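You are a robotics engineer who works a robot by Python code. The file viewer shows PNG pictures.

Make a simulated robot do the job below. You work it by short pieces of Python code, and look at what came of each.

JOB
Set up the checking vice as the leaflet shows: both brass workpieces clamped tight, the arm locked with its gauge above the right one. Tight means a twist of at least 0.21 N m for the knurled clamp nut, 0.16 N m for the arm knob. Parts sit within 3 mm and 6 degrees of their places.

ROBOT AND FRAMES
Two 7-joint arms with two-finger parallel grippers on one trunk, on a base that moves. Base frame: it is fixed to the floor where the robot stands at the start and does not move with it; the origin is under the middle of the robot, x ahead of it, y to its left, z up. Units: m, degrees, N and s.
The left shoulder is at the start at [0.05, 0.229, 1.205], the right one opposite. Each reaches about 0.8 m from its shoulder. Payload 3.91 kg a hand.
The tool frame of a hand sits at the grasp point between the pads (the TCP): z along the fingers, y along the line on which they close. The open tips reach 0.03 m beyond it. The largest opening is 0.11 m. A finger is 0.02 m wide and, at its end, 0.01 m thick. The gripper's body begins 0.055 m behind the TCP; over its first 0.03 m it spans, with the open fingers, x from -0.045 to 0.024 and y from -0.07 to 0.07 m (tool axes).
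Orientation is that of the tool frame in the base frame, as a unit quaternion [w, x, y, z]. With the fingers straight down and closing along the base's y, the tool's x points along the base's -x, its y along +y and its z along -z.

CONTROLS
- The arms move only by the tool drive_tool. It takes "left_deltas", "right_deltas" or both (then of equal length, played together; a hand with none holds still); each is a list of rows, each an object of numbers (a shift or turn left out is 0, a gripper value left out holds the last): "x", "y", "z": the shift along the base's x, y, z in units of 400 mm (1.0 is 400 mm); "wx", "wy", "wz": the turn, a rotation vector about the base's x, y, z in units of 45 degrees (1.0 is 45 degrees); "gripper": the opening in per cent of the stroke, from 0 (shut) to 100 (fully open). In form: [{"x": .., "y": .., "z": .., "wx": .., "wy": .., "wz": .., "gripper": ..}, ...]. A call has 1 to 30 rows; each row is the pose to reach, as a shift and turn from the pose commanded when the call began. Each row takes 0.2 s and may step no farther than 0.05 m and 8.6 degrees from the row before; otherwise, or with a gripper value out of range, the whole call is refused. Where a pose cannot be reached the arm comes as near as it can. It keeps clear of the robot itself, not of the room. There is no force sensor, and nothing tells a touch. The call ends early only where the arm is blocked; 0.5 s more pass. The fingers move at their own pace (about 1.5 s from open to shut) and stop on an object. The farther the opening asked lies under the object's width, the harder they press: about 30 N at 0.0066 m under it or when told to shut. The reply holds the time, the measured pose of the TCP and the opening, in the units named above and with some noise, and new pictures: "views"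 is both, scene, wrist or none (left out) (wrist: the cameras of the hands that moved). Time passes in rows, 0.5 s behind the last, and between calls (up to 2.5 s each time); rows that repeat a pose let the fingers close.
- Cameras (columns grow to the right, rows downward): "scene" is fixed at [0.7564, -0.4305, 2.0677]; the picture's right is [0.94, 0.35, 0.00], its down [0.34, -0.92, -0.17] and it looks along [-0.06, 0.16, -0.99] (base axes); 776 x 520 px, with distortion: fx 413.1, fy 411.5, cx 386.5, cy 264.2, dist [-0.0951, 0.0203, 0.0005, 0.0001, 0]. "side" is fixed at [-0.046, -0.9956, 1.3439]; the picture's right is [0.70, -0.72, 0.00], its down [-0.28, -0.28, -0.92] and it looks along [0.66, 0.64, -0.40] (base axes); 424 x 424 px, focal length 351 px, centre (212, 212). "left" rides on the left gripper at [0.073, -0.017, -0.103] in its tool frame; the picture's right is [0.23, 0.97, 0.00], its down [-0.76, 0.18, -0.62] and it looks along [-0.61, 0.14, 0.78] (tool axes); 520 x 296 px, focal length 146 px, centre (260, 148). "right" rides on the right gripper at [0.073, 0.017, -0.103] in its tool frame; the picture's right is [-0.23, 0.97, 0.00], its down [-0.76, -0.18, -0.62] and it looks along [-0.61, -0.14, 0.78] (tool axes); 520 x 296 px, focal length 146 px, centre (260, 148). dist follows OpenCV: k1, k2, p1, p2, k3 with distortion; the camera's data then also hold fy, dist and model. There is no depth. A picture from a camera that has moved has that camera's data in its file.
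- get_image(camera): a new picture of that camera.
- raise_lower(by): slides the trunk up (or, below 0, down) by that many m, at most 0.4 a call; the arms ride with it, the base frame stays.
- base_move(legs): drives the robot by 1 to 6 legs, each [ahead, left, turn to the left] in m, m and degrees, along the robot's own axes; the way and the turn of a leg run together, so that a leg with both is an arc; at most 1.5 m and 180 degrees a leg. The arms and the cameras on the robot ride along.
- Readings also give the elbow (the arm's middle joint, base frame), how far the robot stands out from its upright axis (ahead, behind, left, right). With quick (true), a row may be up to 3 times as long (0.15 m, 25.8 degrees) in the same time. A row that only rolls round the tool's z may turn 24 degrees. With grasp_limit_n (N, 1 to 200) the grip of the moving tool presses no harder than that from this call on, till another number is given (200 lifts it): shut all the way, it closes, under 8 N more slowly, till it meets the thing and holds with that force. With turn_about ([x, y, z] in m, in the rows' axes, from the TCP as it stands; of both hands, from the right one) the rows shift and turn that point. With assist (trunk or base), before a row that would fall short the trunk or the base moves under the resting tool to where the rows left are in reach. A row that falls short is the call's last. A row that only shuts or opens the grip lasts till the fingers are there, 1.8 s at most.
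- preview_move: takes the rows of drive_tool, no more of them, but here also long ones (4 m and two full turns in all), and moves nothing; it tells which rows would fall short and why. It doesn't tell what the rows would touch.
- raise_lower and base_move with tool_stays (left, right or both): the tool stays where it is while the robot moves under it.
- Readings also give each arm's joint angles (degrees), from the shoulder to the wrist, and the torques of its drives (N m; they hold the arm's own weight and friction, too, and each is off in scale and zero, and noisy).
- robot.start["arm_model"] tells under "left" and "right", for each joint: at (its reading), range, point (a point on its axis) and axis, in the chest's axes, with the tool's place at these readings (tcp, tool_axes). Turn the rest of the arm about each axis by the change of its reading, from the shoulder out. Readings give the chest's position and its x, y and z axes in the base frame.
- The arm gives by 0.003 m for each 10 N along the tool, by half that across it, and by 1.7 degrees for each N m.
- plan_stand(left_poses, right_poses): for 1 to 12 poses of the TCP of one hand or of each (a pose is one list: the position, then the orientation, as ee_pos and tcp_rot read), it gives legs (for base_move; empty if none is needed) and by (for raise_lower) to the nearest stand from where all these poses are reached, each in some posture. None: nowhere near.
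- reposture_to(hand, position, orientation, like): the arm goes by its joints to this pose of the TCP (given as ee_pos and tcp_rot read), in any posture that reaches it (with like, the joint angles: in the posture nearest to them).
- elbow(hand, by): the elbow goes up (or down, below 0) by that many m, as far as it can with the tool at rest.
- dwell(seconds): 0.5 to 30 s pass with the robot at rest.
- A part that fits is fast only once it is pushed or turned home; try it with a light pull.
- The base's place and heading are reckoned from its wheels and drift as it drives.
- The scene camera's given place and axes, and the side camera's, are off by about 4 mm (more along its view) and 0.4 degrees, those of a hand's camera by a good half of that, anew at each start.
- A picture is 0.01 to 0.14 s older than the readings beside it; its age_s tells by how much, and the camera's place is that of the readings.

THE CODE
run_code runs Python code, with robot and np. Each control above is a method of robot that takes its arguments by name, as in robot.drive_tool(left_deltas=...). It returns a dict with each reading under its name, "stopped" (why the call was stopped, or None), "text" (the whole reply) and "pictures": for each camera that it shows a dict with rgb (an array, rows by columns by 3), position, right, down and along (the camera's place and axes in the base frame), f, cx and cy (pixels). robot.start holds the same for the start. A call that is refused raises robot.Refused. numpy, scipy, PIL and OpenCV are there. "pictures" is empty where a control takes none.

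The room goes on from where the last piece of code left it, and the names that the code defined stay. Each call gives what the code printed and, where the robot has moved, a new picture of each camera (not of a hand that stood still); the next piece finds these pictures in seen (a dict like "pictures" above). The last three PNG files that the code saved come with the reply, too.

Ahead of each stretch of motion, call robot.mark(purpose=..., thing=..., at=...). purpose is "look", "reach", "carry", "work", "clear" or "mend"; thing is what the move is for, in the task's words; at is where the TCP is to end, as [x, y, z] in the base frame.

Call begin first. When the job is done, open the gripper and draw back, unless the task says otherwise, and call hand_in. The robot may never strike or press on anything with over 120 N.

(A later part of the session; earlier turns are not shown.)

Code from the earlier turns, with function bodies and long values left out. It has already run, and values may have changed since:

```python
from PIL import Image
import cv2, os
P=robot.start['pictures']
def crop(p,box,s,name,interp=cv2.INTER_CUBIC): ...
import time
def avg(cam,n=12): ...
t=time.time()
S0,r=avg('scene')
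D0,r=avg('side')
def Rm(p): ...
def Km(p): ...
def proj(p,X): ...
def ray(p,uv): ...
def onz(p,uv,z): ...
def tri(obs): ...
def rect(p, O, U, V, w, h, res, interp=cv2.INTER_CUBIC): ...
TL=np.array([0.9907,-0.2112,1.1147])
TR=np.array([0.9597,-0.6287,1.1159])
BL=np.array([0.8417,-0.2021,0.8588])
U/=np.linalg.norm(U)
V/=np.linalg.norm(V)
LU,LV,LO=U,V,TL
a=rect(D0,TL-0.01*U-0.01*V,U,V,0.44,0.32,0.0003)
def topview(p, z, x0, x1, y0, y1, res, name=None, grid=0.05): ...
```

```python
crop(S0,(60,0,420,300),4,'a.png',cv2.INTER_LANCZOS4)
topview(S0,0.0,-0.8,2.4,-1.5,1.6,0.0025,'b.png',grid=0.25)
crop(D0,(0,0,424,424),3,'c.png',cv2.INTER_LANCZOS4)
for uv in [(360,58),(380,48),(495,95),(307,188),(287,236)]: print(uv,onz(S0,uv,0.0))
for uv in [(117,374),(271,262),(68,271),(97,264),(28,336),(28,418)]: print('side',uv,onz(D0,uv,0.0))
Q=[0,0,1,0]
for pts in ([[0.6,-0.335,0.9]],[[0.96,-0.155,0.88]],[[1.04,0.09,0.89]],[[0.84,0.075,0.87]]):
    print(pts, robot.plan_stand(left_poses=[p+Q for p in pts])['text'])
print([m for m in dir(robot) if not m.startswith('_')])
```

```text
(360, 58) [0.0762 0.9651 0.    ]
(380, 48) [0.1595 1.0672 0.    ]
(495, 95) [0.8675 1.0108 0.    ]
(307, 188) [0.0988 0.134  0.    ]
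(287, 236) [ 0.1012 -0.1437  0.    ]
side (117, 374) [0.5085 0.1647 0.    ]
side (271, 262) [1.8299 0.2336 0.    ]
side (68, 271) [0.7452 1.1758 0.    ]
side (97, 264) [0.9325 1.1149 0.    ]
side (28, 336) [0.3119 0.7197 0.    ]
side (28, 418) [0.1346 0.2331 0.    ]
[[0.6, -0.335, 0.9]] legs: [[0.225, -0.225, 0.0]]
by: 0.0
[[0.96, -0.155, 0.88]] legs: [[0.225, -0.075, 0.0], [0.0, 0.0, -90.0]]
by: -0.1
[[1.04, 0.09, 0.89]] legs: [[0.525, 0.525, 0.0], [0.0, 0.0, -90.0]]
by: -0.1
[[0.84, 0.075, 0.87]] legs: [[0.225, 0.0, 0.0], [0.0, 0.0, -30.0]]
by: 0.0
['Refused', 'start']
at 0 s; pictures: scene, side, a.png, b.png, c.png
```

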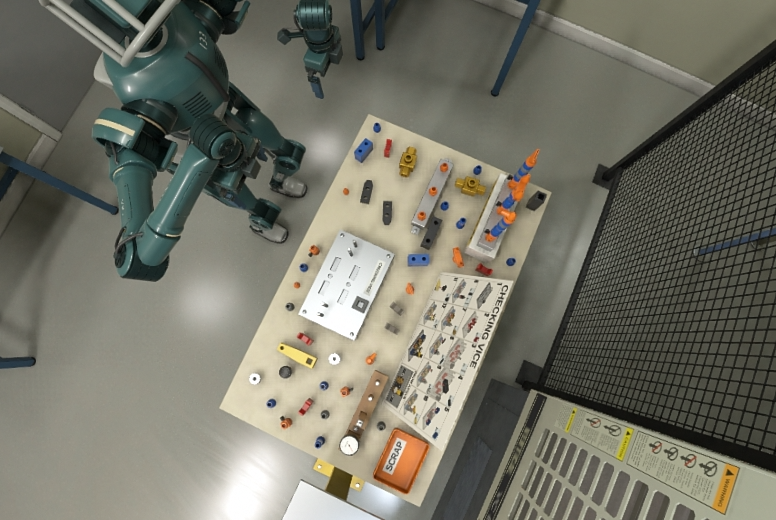

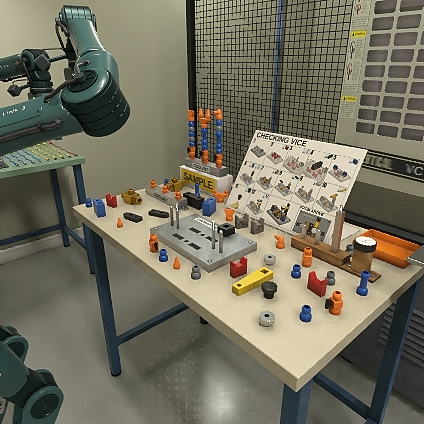

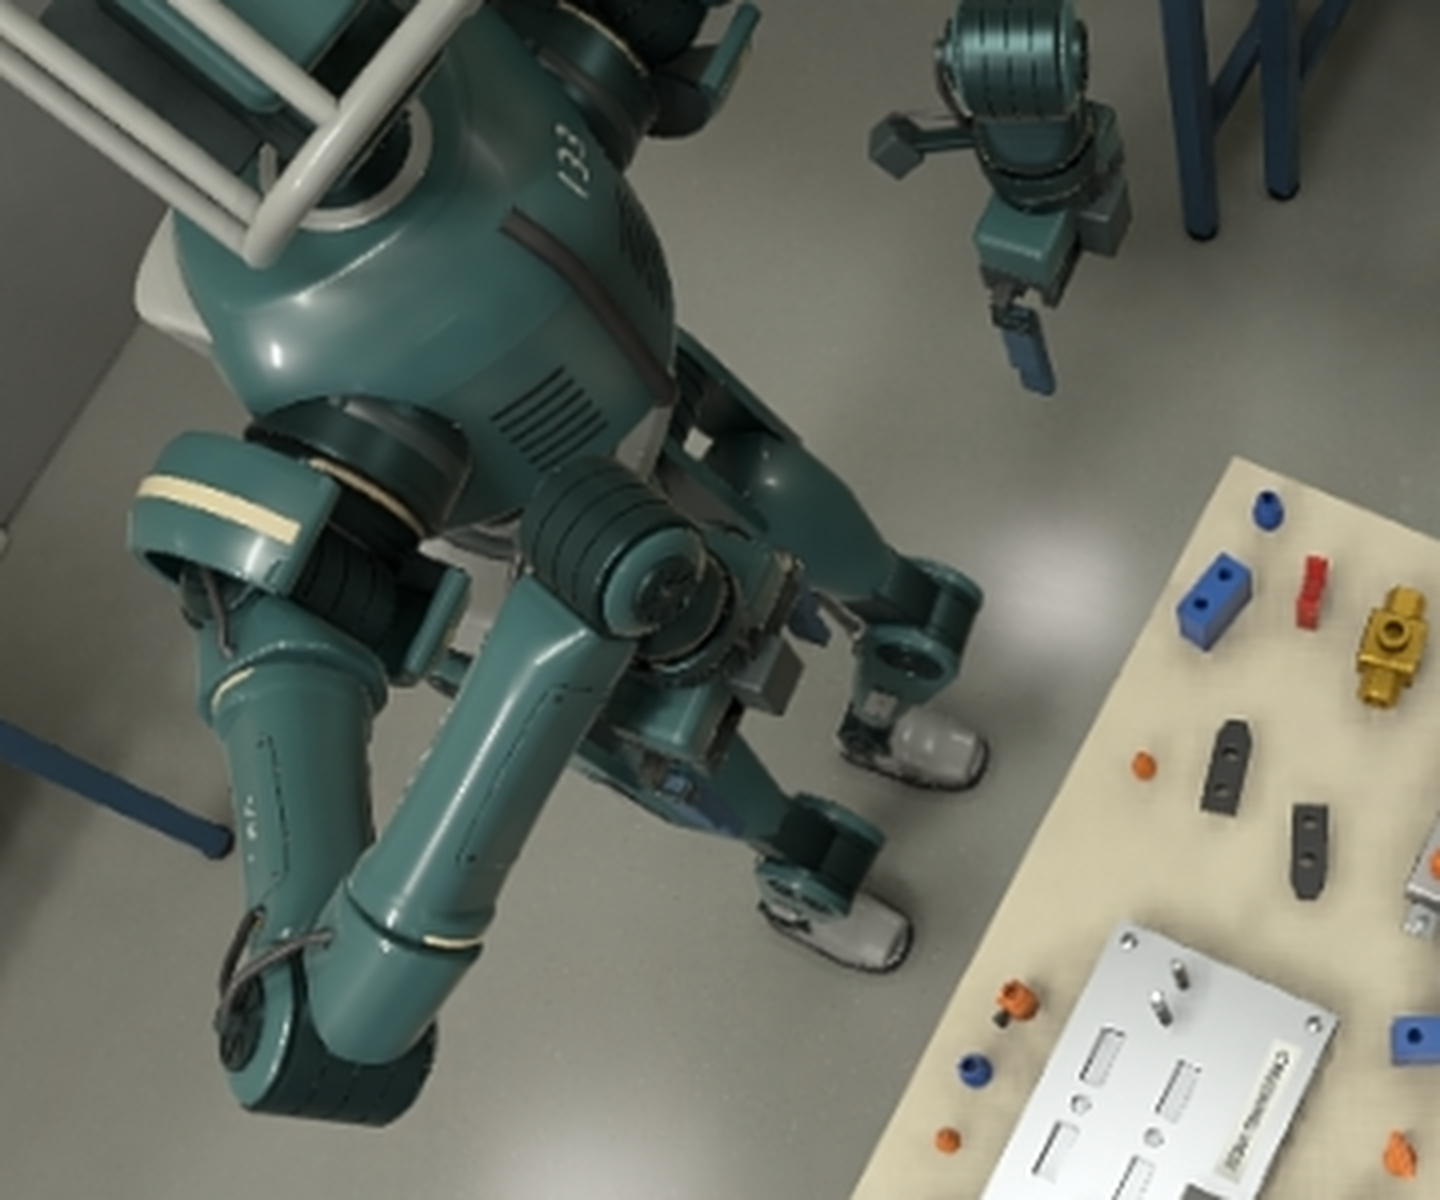

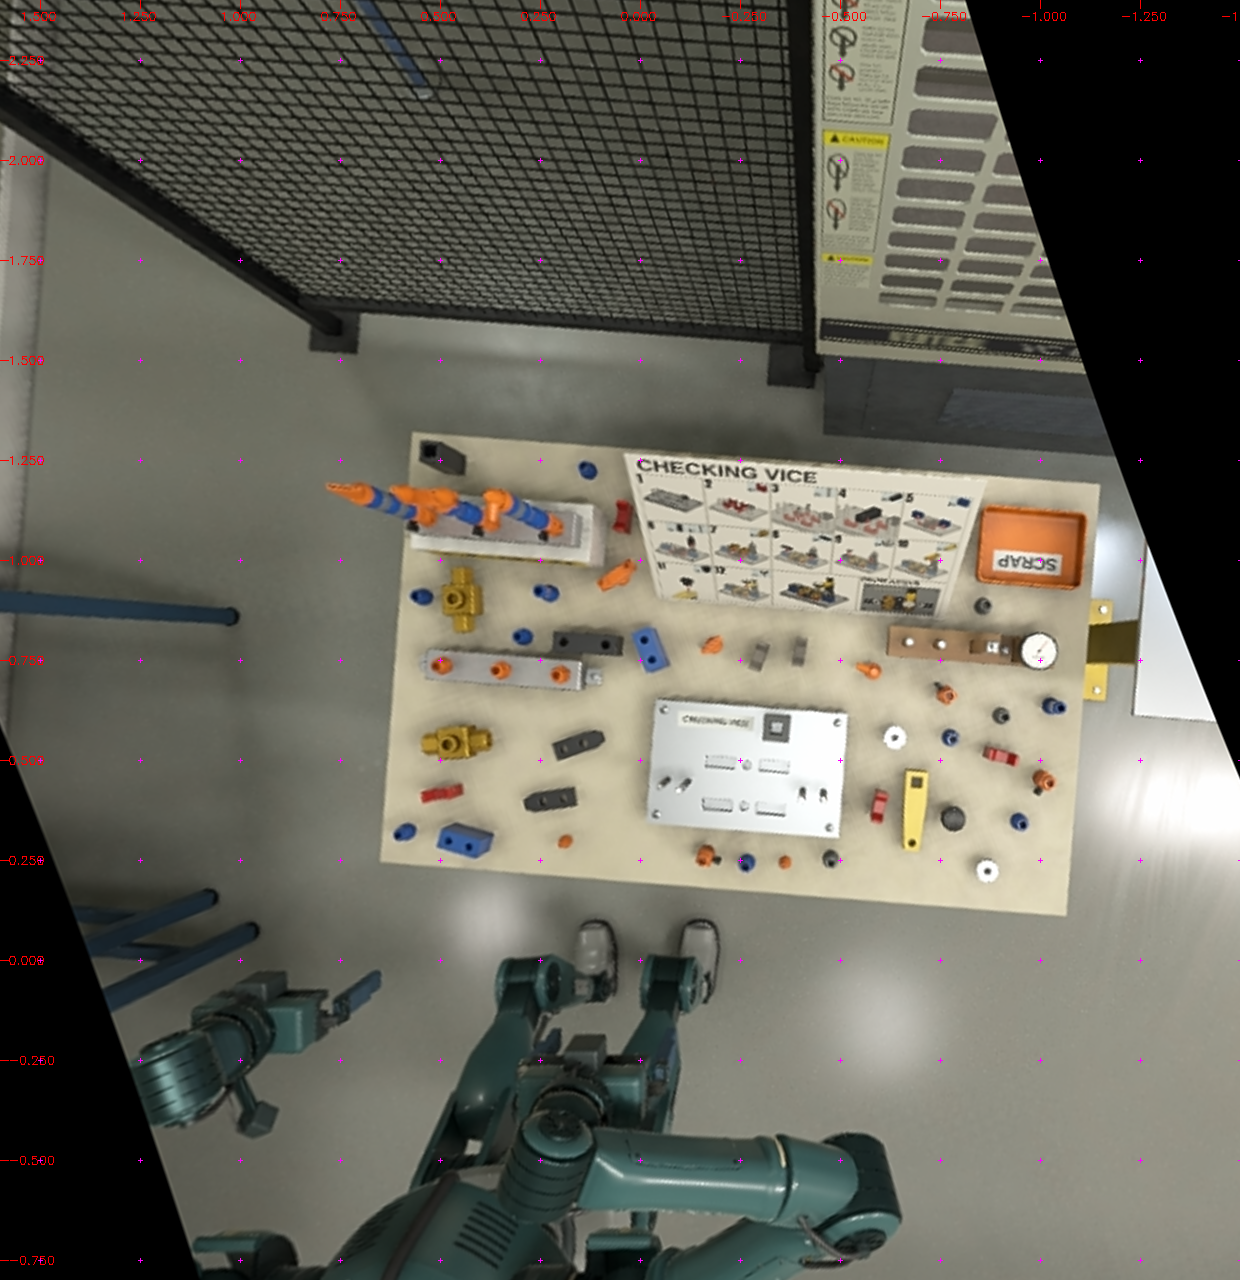

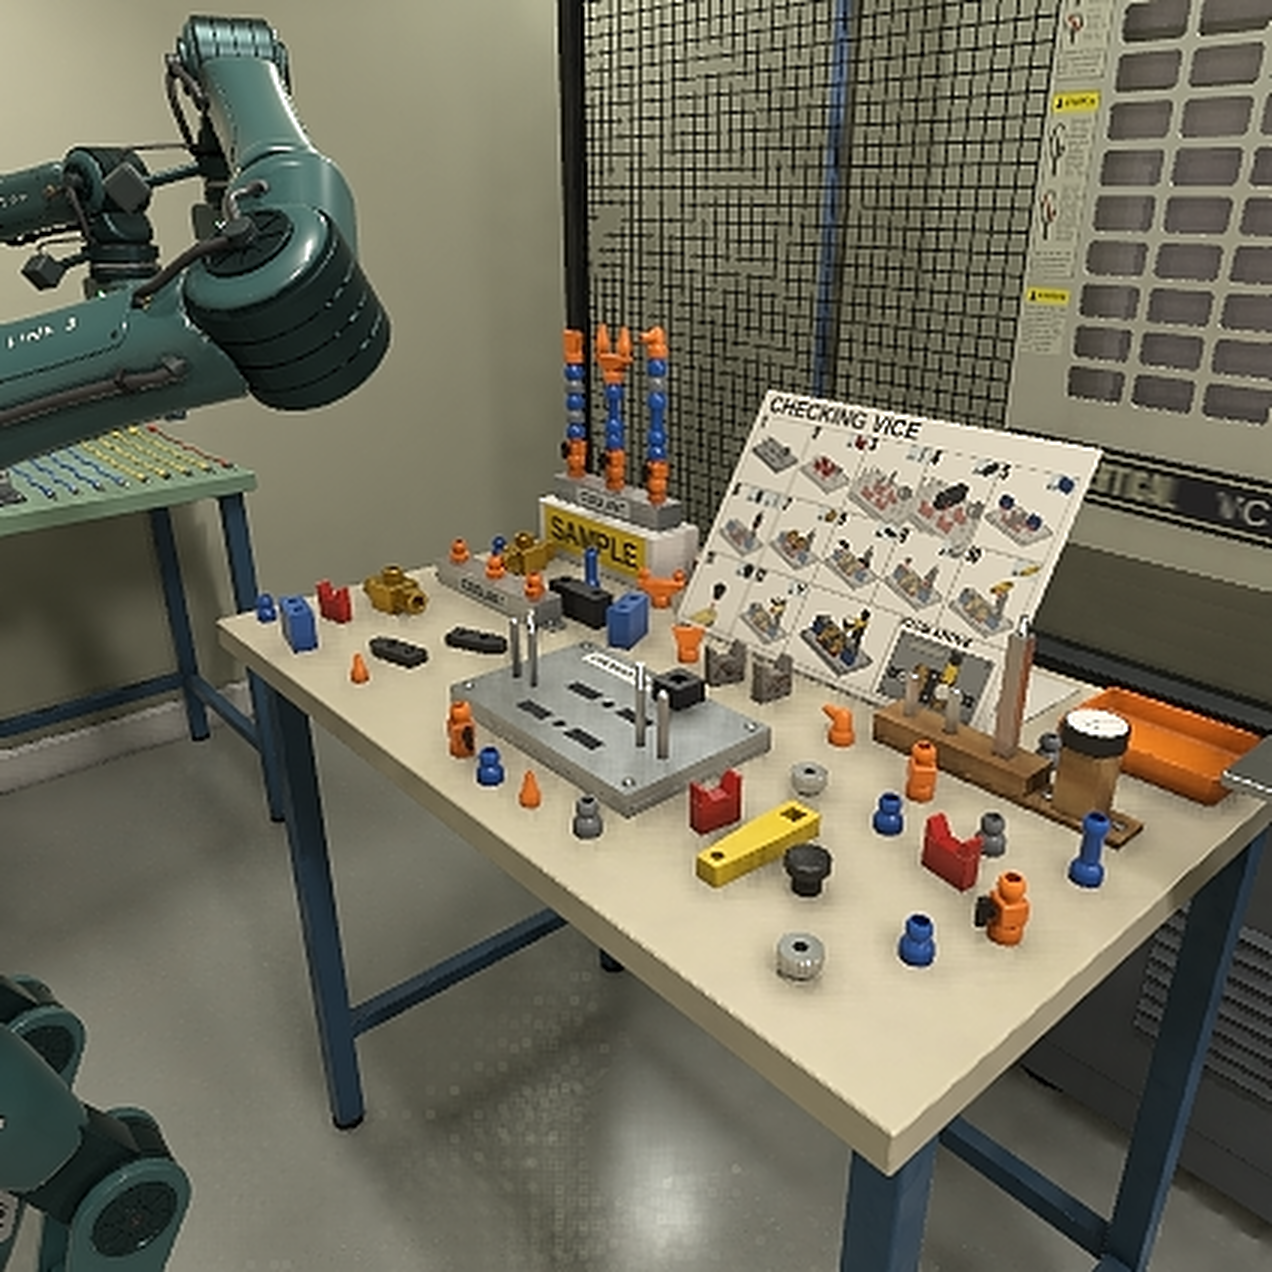

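```python
from scipy.spatial.transform import Rotation as Rot
from scipy.optimize import least_squares
AM=robot.start['arm_model']
def fk(hand,q,full=False):
    m=AM[hand]; R=np.eye(3); t=np.zeros(3); pts=[];axs=[]
    for i in range(7):
        a=np.array(m['axis'][i]);a/=np.linalg.norm(a);p=np.array(m['point'][i])
        pts.append(R@p+t);axs.append(R@a)
        Ri=Rot.from_rotvec(a*np.radians(q[i]-m['at'][i])).as_matrix()
        t=t+R@(p-Ri@p);R=R@Ri
    T=R@np.array(m['tcp'])+t; Rt=R@np.array(m['tool_axes']).T
    return (T,Rt,np.array(pts),np.array(axs)) if full else (T,Rt)
for h in ('left','right'):
    T,Rt,pts,axs=fk(h,AM[h]['at'],True)
    print(h,np.linalg.norm(pts[3]-pts[1]),np.linalg.norm(pts[5]-pts[3]),np.linalg.norm(T-pts[5]))
    q=np.array(AM[h]['at']);
    for e in (2,10,20,30,45):
        q[3]=e;T,Rt,pts,axs=fk(h,q,True);print(e,np.linalg.norm(pts[5]-pts[1]))
for z in (1.25,1.15,1.05,0.95): print(z,onz(S0,(168,85),z),onz(S0,(168,100),z))
print('knee',tri([(S0,(209,203)),(D0,(50,392))]))
def sd(x,y): return (60+x/4-0.375,150+y/4-0.375)
def sc(x,y): return (210+x/3-1/3,105+y/3-1/3)
obs={'plate FR':(sc(265,629),sd(597,468)),'plate BR':(sc(433,705),sd(789,372)),'plate FL':(sc(391,375),sd(361,316)),
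'stud L in top':(sc(418,433),sd(470,215)),'stud L out top':(sc(432,410),sd(447,225)),
'nut1 top':(sc(133,821),sd(828,661)),'nut2 top':(sc(373,762),sd(841,426)),'knob':(sc(225,801),sd(837,540)),
'gauge':(sc(417,1020),sd(1222,364)),'pin1':(sc(502,835),sd(980,302)),'pin2':(sc(481,880),sd(1033,320)),'post':(sc(448,959),sd(1125,228)),
'hose1':(sc(984,135),(191,110)),'armhole':(sc(215,729),sd(716,540)),'armsq':(sc(298,768),sd(819,485)),'brass1':(sc(596,157),sd(283,159))}
for k,(a,b) in obs.items(): print(k,*tri([(S0,a),(D0,b)]))
crop(S0,(440,130,560,300),8,'a.png',cv2.INTER_LANCZOS4)
crop(S0,(270,0,350,110),8,'b.png',cv2.INTER_LANCZOS4)
crop(D0,(150,100,270,230),8,'c.png',cv2.INTER_LANCZOS4)
```

```text
left 0.31061495456593846 0.3006129904046065 0.19000005263157166
2 0.6105183231247682
10 0.6110851938965237
20 0.6076093531807061
30 0.5995105089516578
45 0.5788385769411762
right 0.31065656278276177 0.3006235852357562 0.19
2 0.6105752199551495
10 0.6111352409404887
20 0.6076505060634171
30 0.599542462352062
45 0.5788563131996095
1.25 [ 0.0976 -0.0853  1.25  ] [ 0.1157 -0.1197  1.25  ]
1.15 [ 0.0171 -0.043   1.15  ] [ 0.0374 -0.0817  1.15  ]
1.05 [-0.0635 -0.0008  1.05  ] [-0.041  -0.0436  1.05  ]
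0.95 [-0.144   0.0414  0.95  ] [-0.1193 -0.0056  0.95  ]
knee (array([ 0.0621, -0.2712,  0.667 ]), [array([10.3, 18.4]), array([-31.7,  -9.1])])
plate FR [ 0.4934 -0.4655  0.8679] [array([-0.6, -1.6]), array([1.9, 0.3])]
plate BR [ 0.6734 -0.4767  0.8715] [array([-0.3, -1.2]), array([1.3, 0.1])]
plate FL [ 0.516  -0.1883  0.8715] [array([-0.7, -1.3]), array([1.4, 0.3])]
stud L in top [ 0.5769 -0.2482  0.9544] [array([-0.5, -1.1]), array([1.1, 0.2])]
stud L out top [ 0.5781 -0.22    0.9378] [array([-0.6, -1.3]), array([1.3, 0.3])]
nut1 top [ 0.4442 -0.6796  0.8699] [array([-0.3, -1.8]), array([2.5, 0.2])]
nut2 top [ 0.6391 -0.5466  0.8707] [array([-0.3, -1.4]), array([1.5, 0.1])]
knob [ 0.5217 -0.6286  0.8796] [array([-0.4, -1.8]), array([2.2, 0.2])]
gauge [ 0.7636 -0.7351  0.9399] [array([-0.1, -1.4]), array([ 1.5, -0.1])]
pin1 [ 0.7772 -0.5619  0.9195] [array([-0.2, -1.3]), array([1.2, 0. ])]
pin2 [ 0.7733 -0.6052  0.9217] [array([-0.2, -1.4]), array([ 1.4, -0. ])]
post [ 0.7689 -0.6609  1.0071] [array([-0.2, -1.9]), array([ 1.8, -0.1])]
hose1 [0.9464 0.0959 1.1616] [array([0.6, 1.5]), array([-0.9, -0.2])]
armhole [ 0.4848 -0.5709  0.8698] [array([-0.5, -1.7]), array([2.2, 0.2])]
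armsq [ 0.5739 -0.5773  0.8689] [array([-0.3, -1.5]), array([1.7, 0.1])]
brass1 [0.6321 0.0884 0.9004] [array([-0.5, -1. ]), array([0.9, 0.2])]
at 0 s; pictures: a.png, b.png, c.png
```

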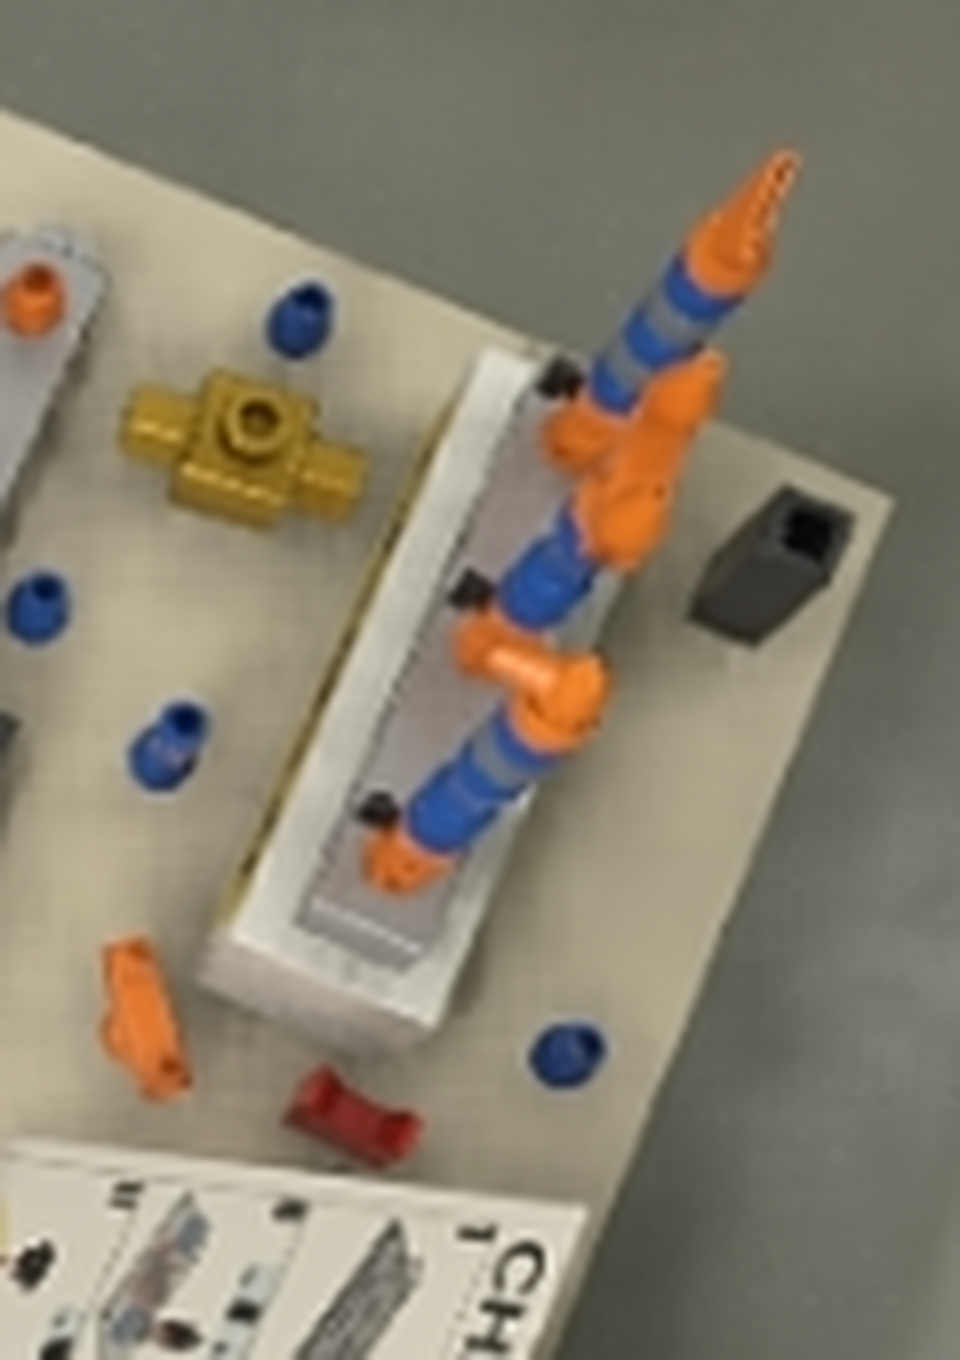

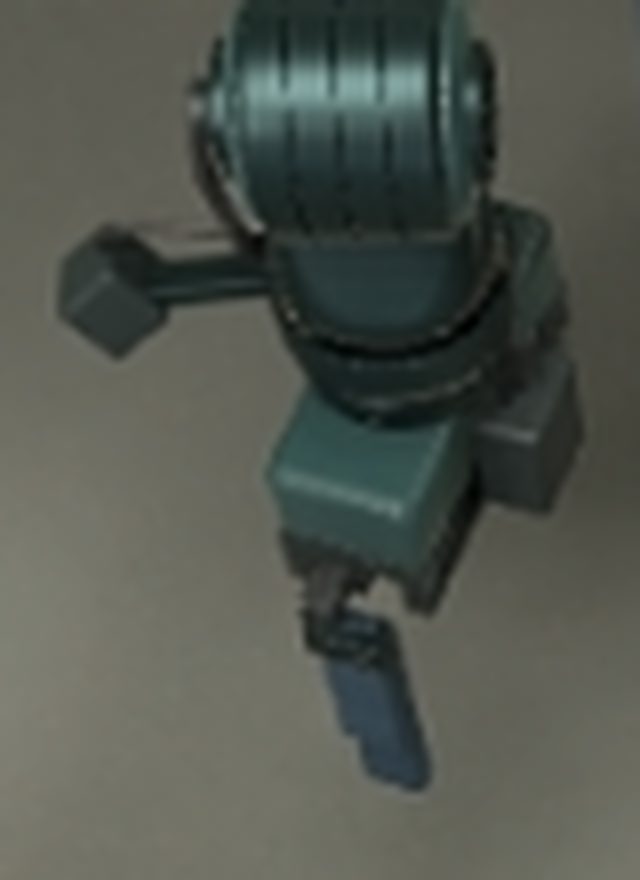

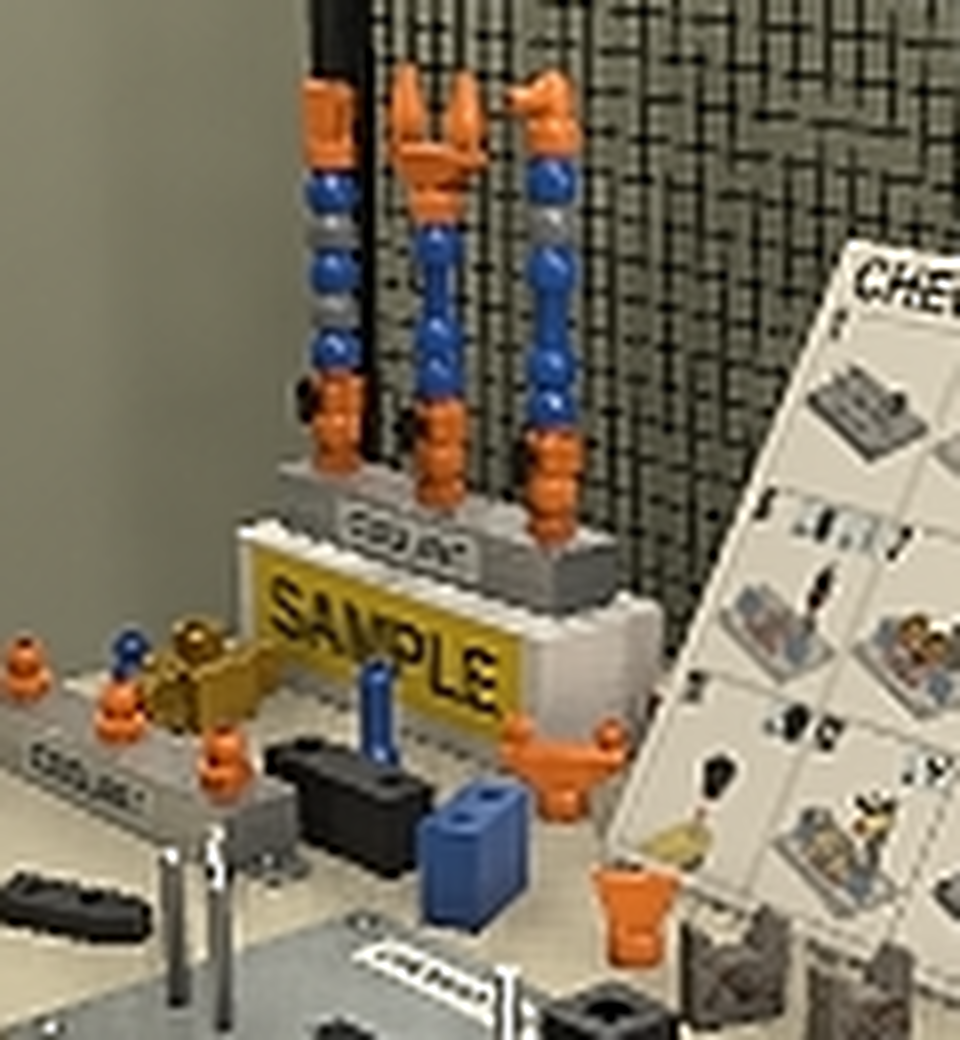

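```python
robot.mark(purpose="reach",thing="red V-blocks (stand at the vice plate)",at=[0.60,-0.57,1.23])
r=robot.base_move(legs=[[0.257,-0.32,-4.4]])
print(r['text'])
ST=r
```

```text
clock: 3.6
left_ee_pos: [0.6417, -0.2327, 1.1576]
left_tcp_rot: [0.001, 0.04, 0.999, 0.0]
left_grip_width: 0.1101
left_joint angles: [111.6, 39.8, -88.9, 109.9, -69.1, 98.2, -108.2]
left_joint torques: [11.31, -1.47, 5.55, -1.17, -0.05, -0.12, -0.03]
left_elbow: [0.5538, 0.0519, 1.2967]
right_ee_pos: [0.5781, -0.5765, 1.2296]
right_tcp_rot: [0.0, 0.041, 0.999, 0.001]
right_grip_width: 0.1099
right_joint angles: [110.3, 50.6, -72.0, 111.6, -63.4, 115.2, -110.8]
right_joint torques: [10.31, -2.23, 5.92, -1.62, -0.08, 0.09, -0.01]
right_elbow: [0.4476, -0.8114, 1.2849]
trunk travel left (down, up): [-0.425, 0.078]
robot x, y, heading: [0.2342, -0.3411, -4.7]
stands out: [0.438, 0.295, 0.471, 0.524]
chest position: [0.2382, -0.3364, 1.2039]
chest axes: [[0.9967, -0.0814, 0.0002], [0.0814, 0.9967, -0.0002], [-0.0002, 0.0002, 1.0]]
at 4 s; pictures: scene, right, left, side
```

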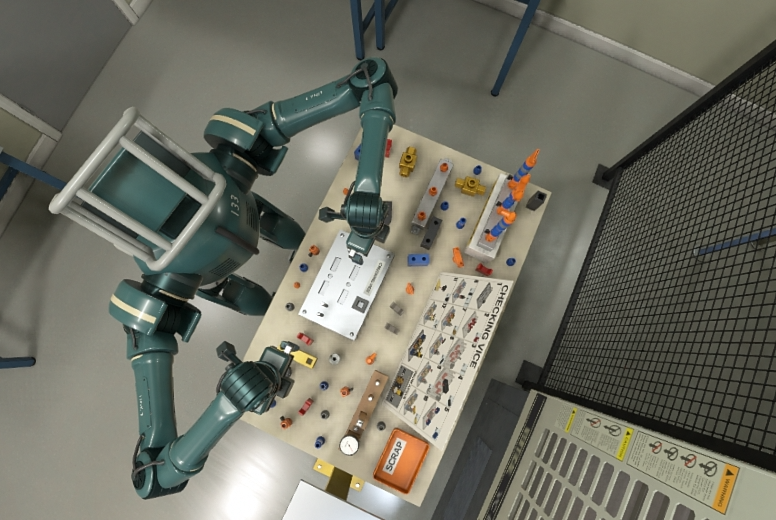

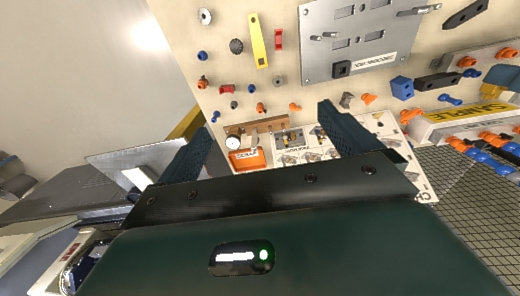

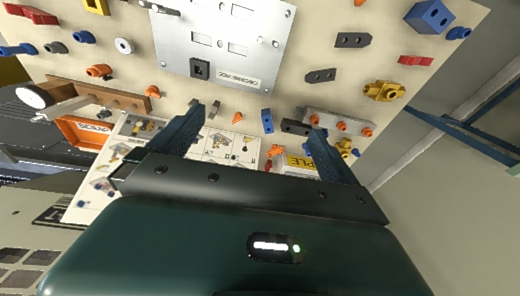

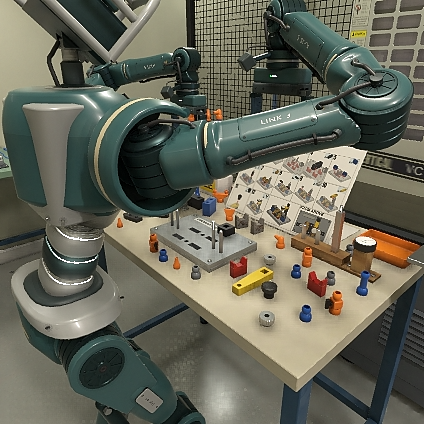

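```python
def shot(cam,n=5):
    ims=[];ps=[]
    for i in range(n):
        r=robot.get_image(camera=cam); p=r['pictures'][cam]; ims.append(p['rgb'].astype(np.float32)); ps.append(p)
    q=dict(ps[-1]); q['rgbf']=np.mean(ims,0); q['rgb']=np.clip(q['rgbf']+.5,0,255).astype(np.uint8)
    pos=np.array([p['position'] for p in ps]); q['position']=pos.mean(0); q['pos_sd']=pos.std(0)
    M=np.mean([Rm(p) for p in ps],0); u,s,vt=np.linalg.svd(M); M=u@vt
    q['rot_sd']=np.std([Rm(p) for p in ps],0).max()
    q['right'],q['down'],q['along']=M; q['cam']=cam
    return q
r=robot.get_image(camera='left'); print(r.keys())
V={}
V['L0']=shot('left',8);V['R0']=shot('right',8);V['S1']=shot('scene',6);V['D1']=shot('side',6)
for k in V: print(k,V[k]['position'],V[k]['pos_sd'],V[k]['rot_sd'])
r=robot.preview_move(left_deltas=[{'x':0.1}]); print(r)
crop(V['L0'],(0,0,520,296),3,'a.png',cv2.INTER_LANCZOS4)
crop(V['S1'],(200,170,420,430),5,'b.png',cv2.INTER_LANCZOS4)
crop(V['R0'],(0,0,520,296),3,'c.png',cv2.INTER_LANCZOS4)
```

```text
dict_keys(['stopped', 'text', 'taken', 'pictures'])
L0 [ 0.5661 -0.2442  1.2612] [0. 0. 0.] 1.1102230246251565e-16
R0 [ 0.5056 -0.5552  1.3355] [0. 0. 0.] 1.1102230246251565e-16
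S1 [ 0.7564 -0.4305  2.0677] [0. 0. 0.] 1.1102230246251565e-16
D1 [-0.046  -0.9956  1.3439] [0. 0. 0.] 1.1102230246251565e-16
{'stopped': None, 'text': 'every row is in reach', 'every row is in reach': '', 'pictures': {}}
at 4 s; pictures: scene, side, a.png, b.png, c.png
```

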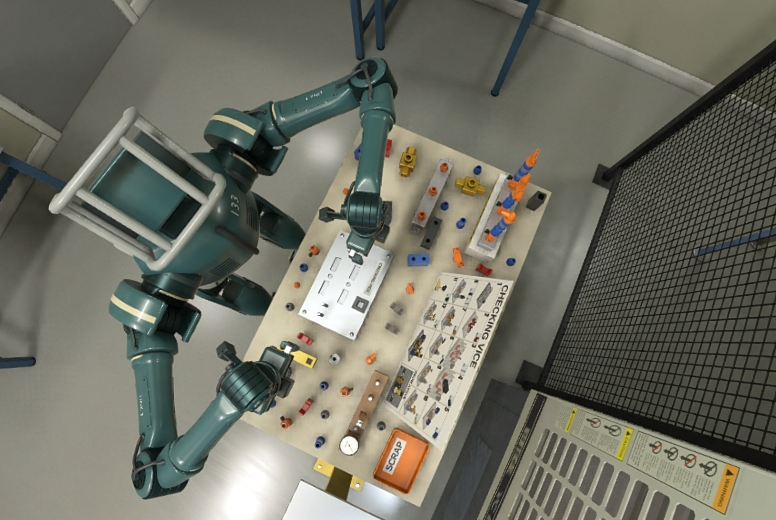

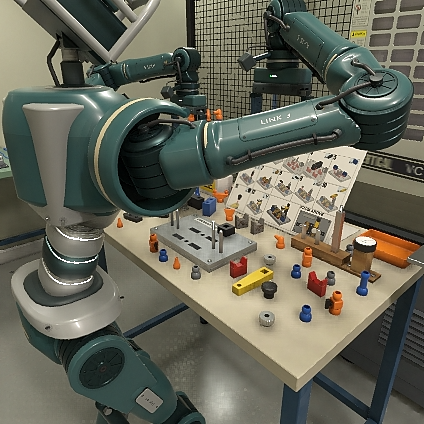

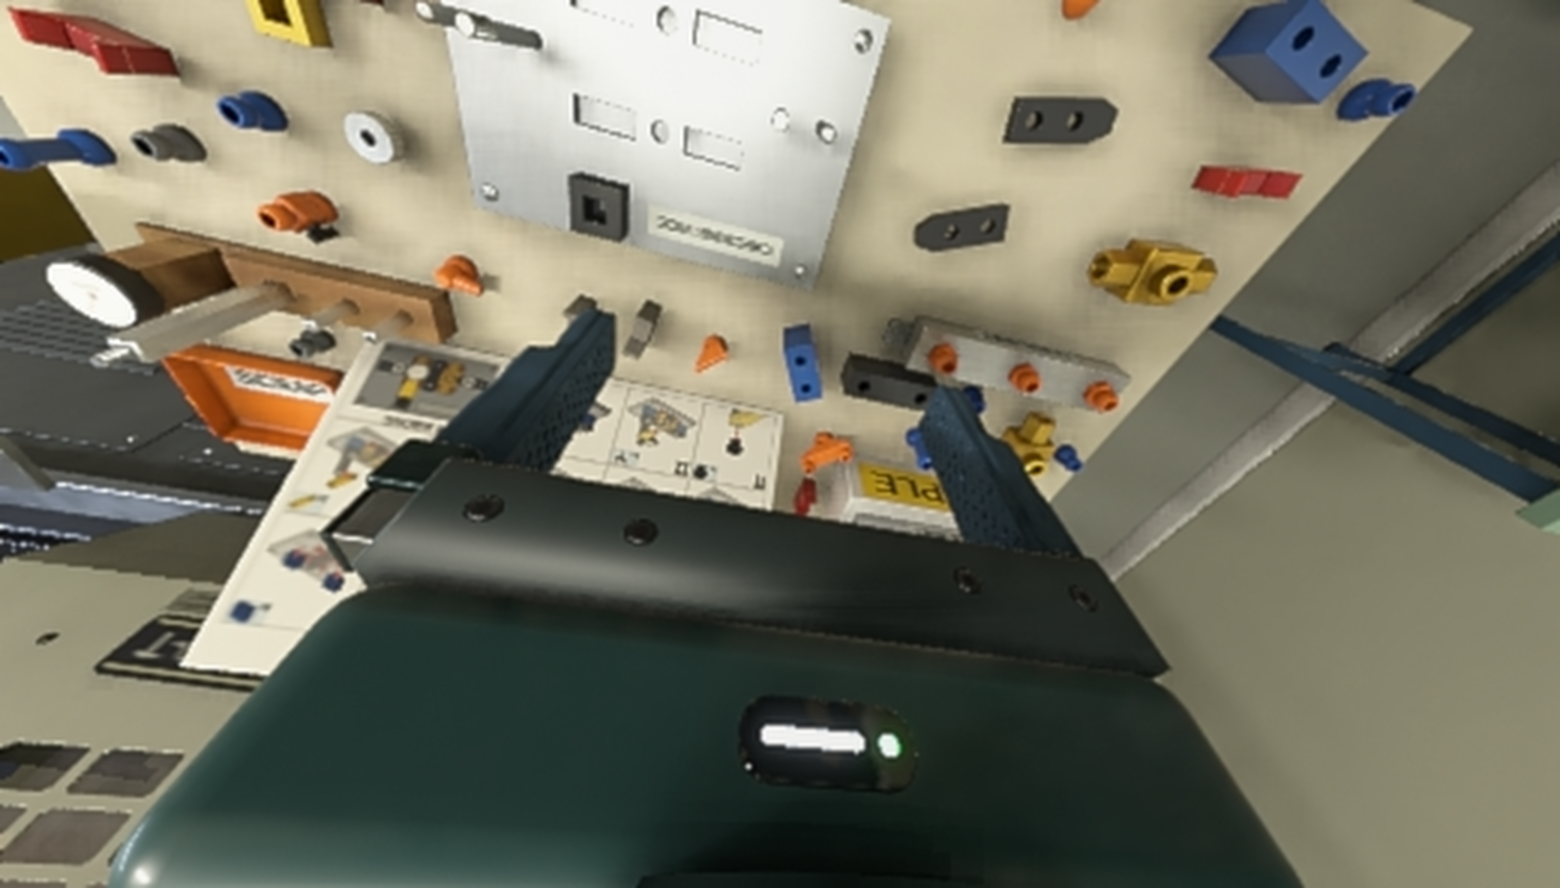

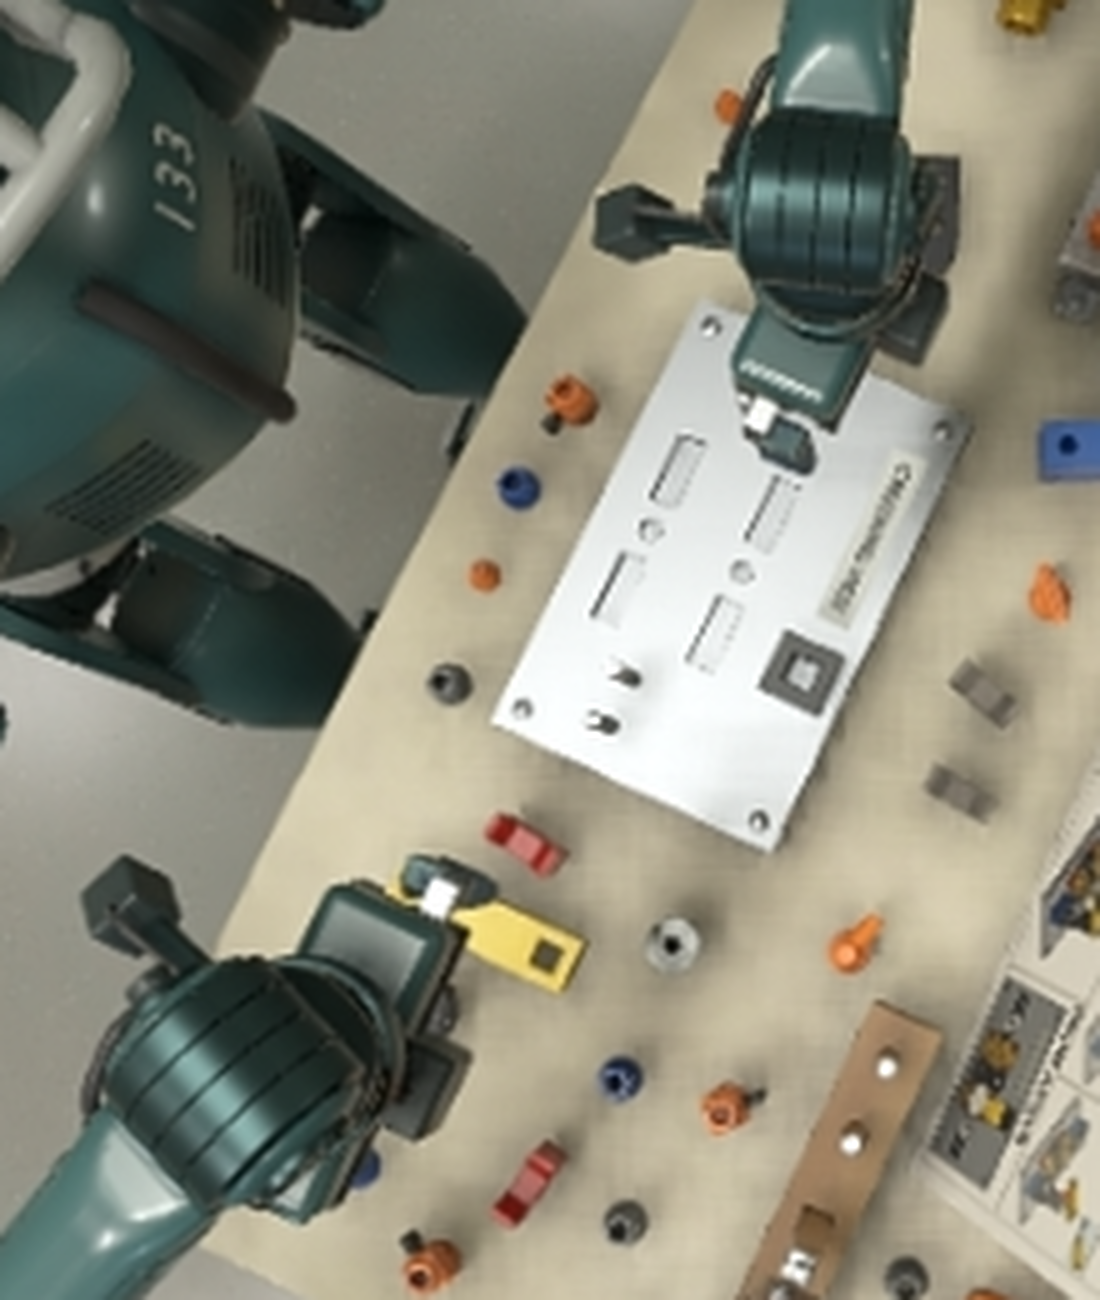

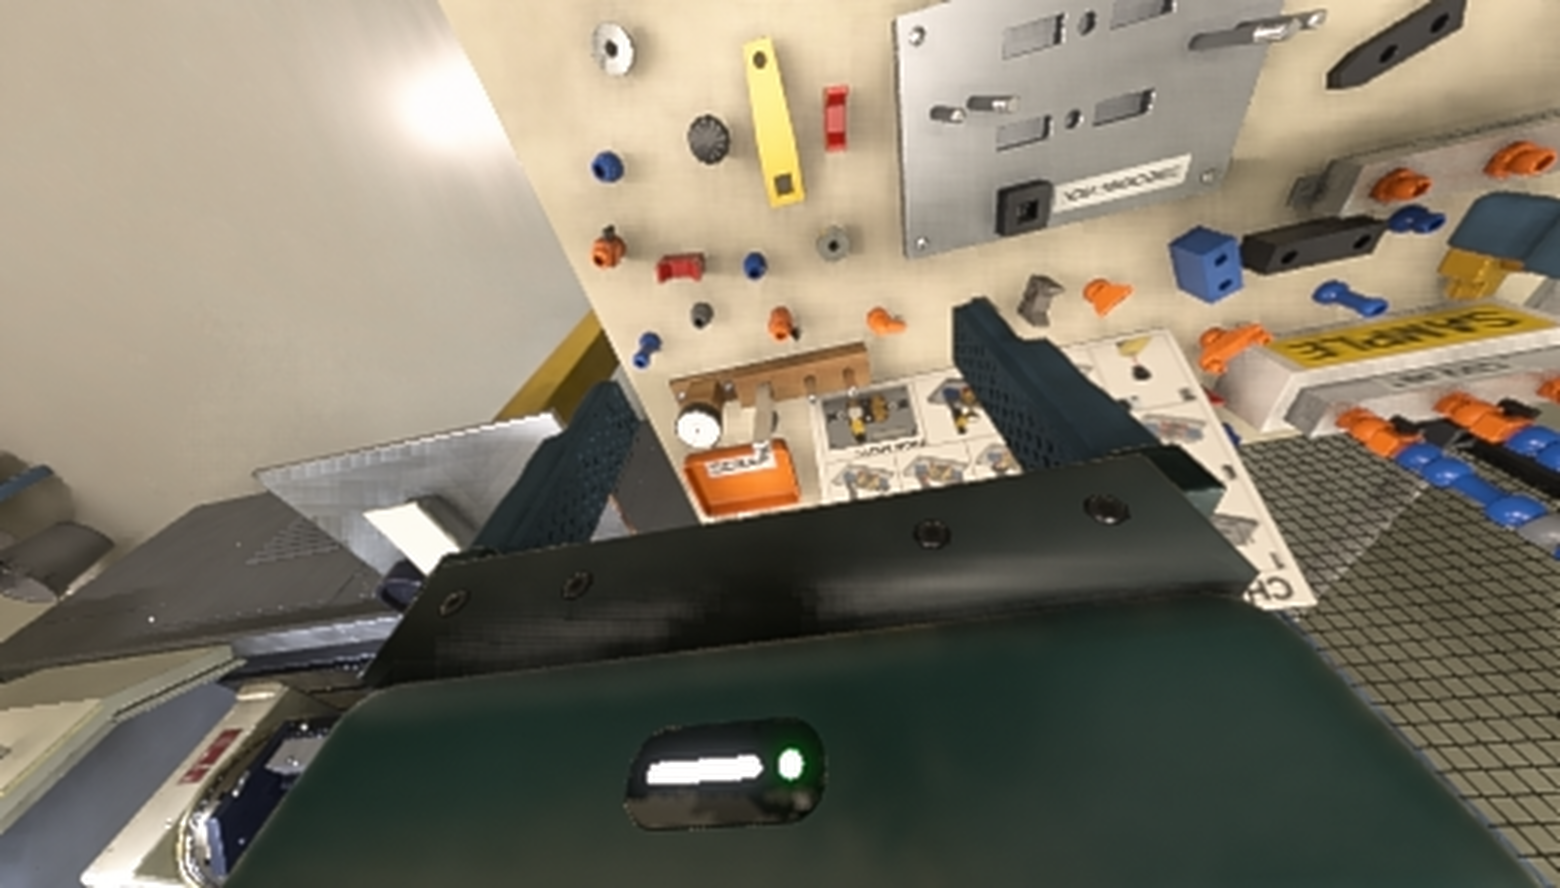

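```python
def q2R(q): return Rot.from_quat([q[1],q[2],q[3],q[0]]).as_matrix()
def R2q(R): x=Rot.from_matrix(R).as_quat(); return [x[3],x[0],x[1],x[2]]
for h,k in (('left','L0'),('right','R0')):
    for rd,p in ((robot.start,P[h]),(ST,V[k])):
        T=np.array(rd[h+'_ee_pos']);R=q2R(rd[h+'_tcp_rot'])
        Tm,Rf=fk(h,rd[h+'_joint angles']); C=np.array(rd['chest axes']).T
        Tm=np.array(rd['chest position'])+C@Tm; Rf=C@Rf
        print(h,T,rd[h+'_tcp_rot'],'fk',Tm-T)
        print('   cam in tool',R.T@(p['position']-T),'| via fk',Rf.T@(p['position']-Tm)); print((Rm(p)@R).ravel())
print(seen['left']['position'] if 'left' in seen else None, P['left']['position'])
```

```text
left [0.3938 0.1376 1.1584] [0.0, -0.001, 1.0, 0.0] fk [-0.001  -0.0008 -0.0014]
   cam in tool [ 0.0745 -0.0197 -0.1038] | via fk [ 0.0735 -0.0191 -0.1052]
[ 0.2283  0.9736  0.0002 -0.7607  0.1785 -0.6242 -0.6078  0.1422  0.7813]
left [ 0.6417 -0.2327  1.1576] [0.001, 0.04, 0.999, 0.0] fk [-0.0003  0.0007 -0.0012]
   cam in tool [ 0.0742 -0.0175 -0.1037] | via fk [ 0.0741 -0.0183 -0.1047]
[ 0.2261  0.9741  0.001  -0.7634  0.1779 -0.621  -0.6051  0.1397  0.7838]
right [ 0.3586 -0.2115  1.2304] [0.0, 0.0, 1.0, -0.001] fk [-0.001  -0.0012 -0.0015]
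   cam in tool [ 0.0729  0.0158 -0.1033] | via fk [ 0.0719  0.0171 -0.1048]
[-0.2286  0.9735 -0.0018 -0.7606 -0.1797 -0.6239 -0.6077 -0.1412  0.7815]
right [ 0.5781 -0.5765  1.2296] [0.0, 0.041, 0.999, 0.001] fk [-0.0003 -0.0011 -0.0007]
   cam in tool [ 0.074   0.0155 -0.1059] | via fk [ 0.0738  0.0164 -0.1066]
[-0.2269  0.9739  0.0037 -0.7614 -0.175  -0.6242 -0.6072 -0.1445  0.7813]
[ 0.5661 -0.2442  1.2612] [0.3193 0.1178 1.2622]
at 4 s; pictures: none, as the robot has not moved
```

```python
from scipy.spatial.transform import Slerp
R0=np.diag([-1.,1,-1])
def Rz(a): return Rot.from_euler('z',a,degrees=True).as_matrix()
def Ry(a): return Rot.from_euler('y',a,degrees=True).as_matrix()
def Rx(a): return Rot.from_euler('x',a,degrees=True).as_matrix()
def RT(yaw=0,pitch=0,lean=0):  # pitch: fingers forward ; lean: wrist toward +y (left)
    return Rz(yaw)@Rx(-lean)@Ry(-pitch)@R0
CAM={'left':(np.array([0.073,-0.017,-0.103]),np.array([[0.2290,0.9734,0],[-0.7605,0.1789,-0.6242],[-0.6076,0.1429,0.7813]])),
     'right':(np.array([0.073,0.017,-0.103]),np.array([[-0.2290,0.9734,0],[-0.7605,-0.1789,-0.6242],[-0.6076,-0.1429,0.7813]]))}
def camat(h,T,R):
    c,M=CAM[h]; A=M@R.T
    return dict(position=np.asarray(T)+R@c,right=A[0],down=A[1],along=A[2],f=145.5,cx=260.,cy=148.)
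LN=np.cross(LV,LU); LN*=-np.sign(LN[0]); print(LN)
pan={i+1:LO+LU*(0.0125+0.0798*(i%5+.5))+LV*(0.0305+0.087*(i//5+.5)) for i in range(15)}
import itertools
best=[]
for pitch in (30,40,50,60,70):
  for yaw in (-15,-4,8,18):
    R=RT(yaw,pitch)
    for u in (0.13,0.17,0.21):
      for v in np.arange(0.06,0.26,0.02):
        tip=LO+LU*u+LV*v+LN*0.03; T=tip-R[:,2]*0.03
        # body clearance
        cs=np.array([[x,y,z] for x in(-0.045,0.024) for y in(-.07,.07) for z in(-.055,-.11)]+[[0,y,0.03] for y in(-.03,.03)])@R.T+T
        if ((cs-LO)@LN).min()<0.02: continue
        c=camat('left',T,R)
        if c['position'][2]<0.93: continue
        sc_=[]
        for k in (3,4,6,7,8,9,11,12,13,14):
            X=pan[k];uv=proj(c,np.array([X,X+LU*.001,X+LV*.001,X-LV*0.03,X+LV*0.03]))
            ok=all(0<a<520 and 0<b<150+(a-150)*0.14 for a,b in uv[3:])
            J=np.array([uv[1]-uv[0],uv[2]-uv[0]]); sc_.append(np.linalg.svd(J)[1][-1]*ok)
        best.append((np.mean(np.sqrt(sc_)),pitch,yaw,u,round(v,2),T,np.round(sc_,2)))
best.sort(key=lambda x:-x[0])
for b in best[:10]: print(b)
```

```text
[-0.8614  0.064   0.5038]
(np.float64(0.7278792984289264), 30, -15, 0.21, np.float64(0.16), array([ 0.8544, -0.4089,  1.0176]), array([0.  , 0.  , 0.79, 0.8 , 0.81, 0.77, 0.87, 0.88, 0.87, 0.84]))
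(np.float64(0.724484921008376), 30, -15, 0.17, np.float64(0.16), array([ 0.8574, -0.369 ,  1.0176]), array([0.  , 0.  , 0.8 , 0.81, 0.79, 0.75, 0.88, 0.87, 0.85, 0.82]))
(np.float64(0.7214430800571964), 40, -15, 0.21, np.float64(0.18), array([ 0.8402, -0.407 ,  0.9973]), array([0.  , 0.  , 0.72, 0.75, 0.77, 0.7 , 0.89, 0.92, 0.92, 0.86]))
(np.float64(0.7204300650724232), 30, -15, 0.21, np.float64(0.18), array([ 0.8444, -0.4081,  1.0003]), array([0.  , 0.  , 0.78, 0.79, 0.79, 0.75, 0.86, 0.86, 0.85, 0.82]))
(np.float64(0.7200051507412301), 30, -15, 0.13, np.float64(0.16), array([ 0.8603, -0.3291,  1.0176]), array([0.  , 0.  , 0.8 , 0.81, 0.77, 0.73, 0.88, 0.87, 0.84, 0.8 ]))
(np.float64(0.7172917198218351), 40, -15, 0.17, np.float64(0.18), array([ 0.8432, -0.3671,  0.9973]), array([0.  , 0.  , 0.73, 0.76, 0.73, 0.67, 0.91, 0.93, 0.89, 0.82]))
(np.float64(0.7108559576210826), 40, -15, 0.13, np.float64(0.18), array([ 0.8462, -0.3272,  0.9973]), array([0.  , 0.  , 0.75, 0.77, 0.7 , 0.64, 0.92, 0.92, 0.86, 0.78]))
(np.float64(0.682477383157668), 60, -15, 0.21, np.float64(0.2), array([ 0.8237, -0.4045,  0.9721]), array([0.  , 0.  , 0.53, 0.59, 0.6 , 0.54, 0.84, 0.95, 1.  , 0.86]))
(np.float64(0.679142001494617), 60, -15, 0.17, np.float64(0.2), array([ 0.8267, -0.3646,  0.9721]), array([0.  , 0.  , 0.56, 0.61, 0.58, 0.51, 0.89, 1.  , 0.93, 0.78]))
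(np.float64(0.6678392756918136), 70, -15, 0.21, np.float64(0.2), array([ 0.8216, -0.4039,  0.9673]), array([0.  , 0.  , 0.46, 0.52, 0.54, 0.48, 0.81, 0.96, 1.07, 0.86]))
at 4 s; pictures: none, as the robot has not moved
```

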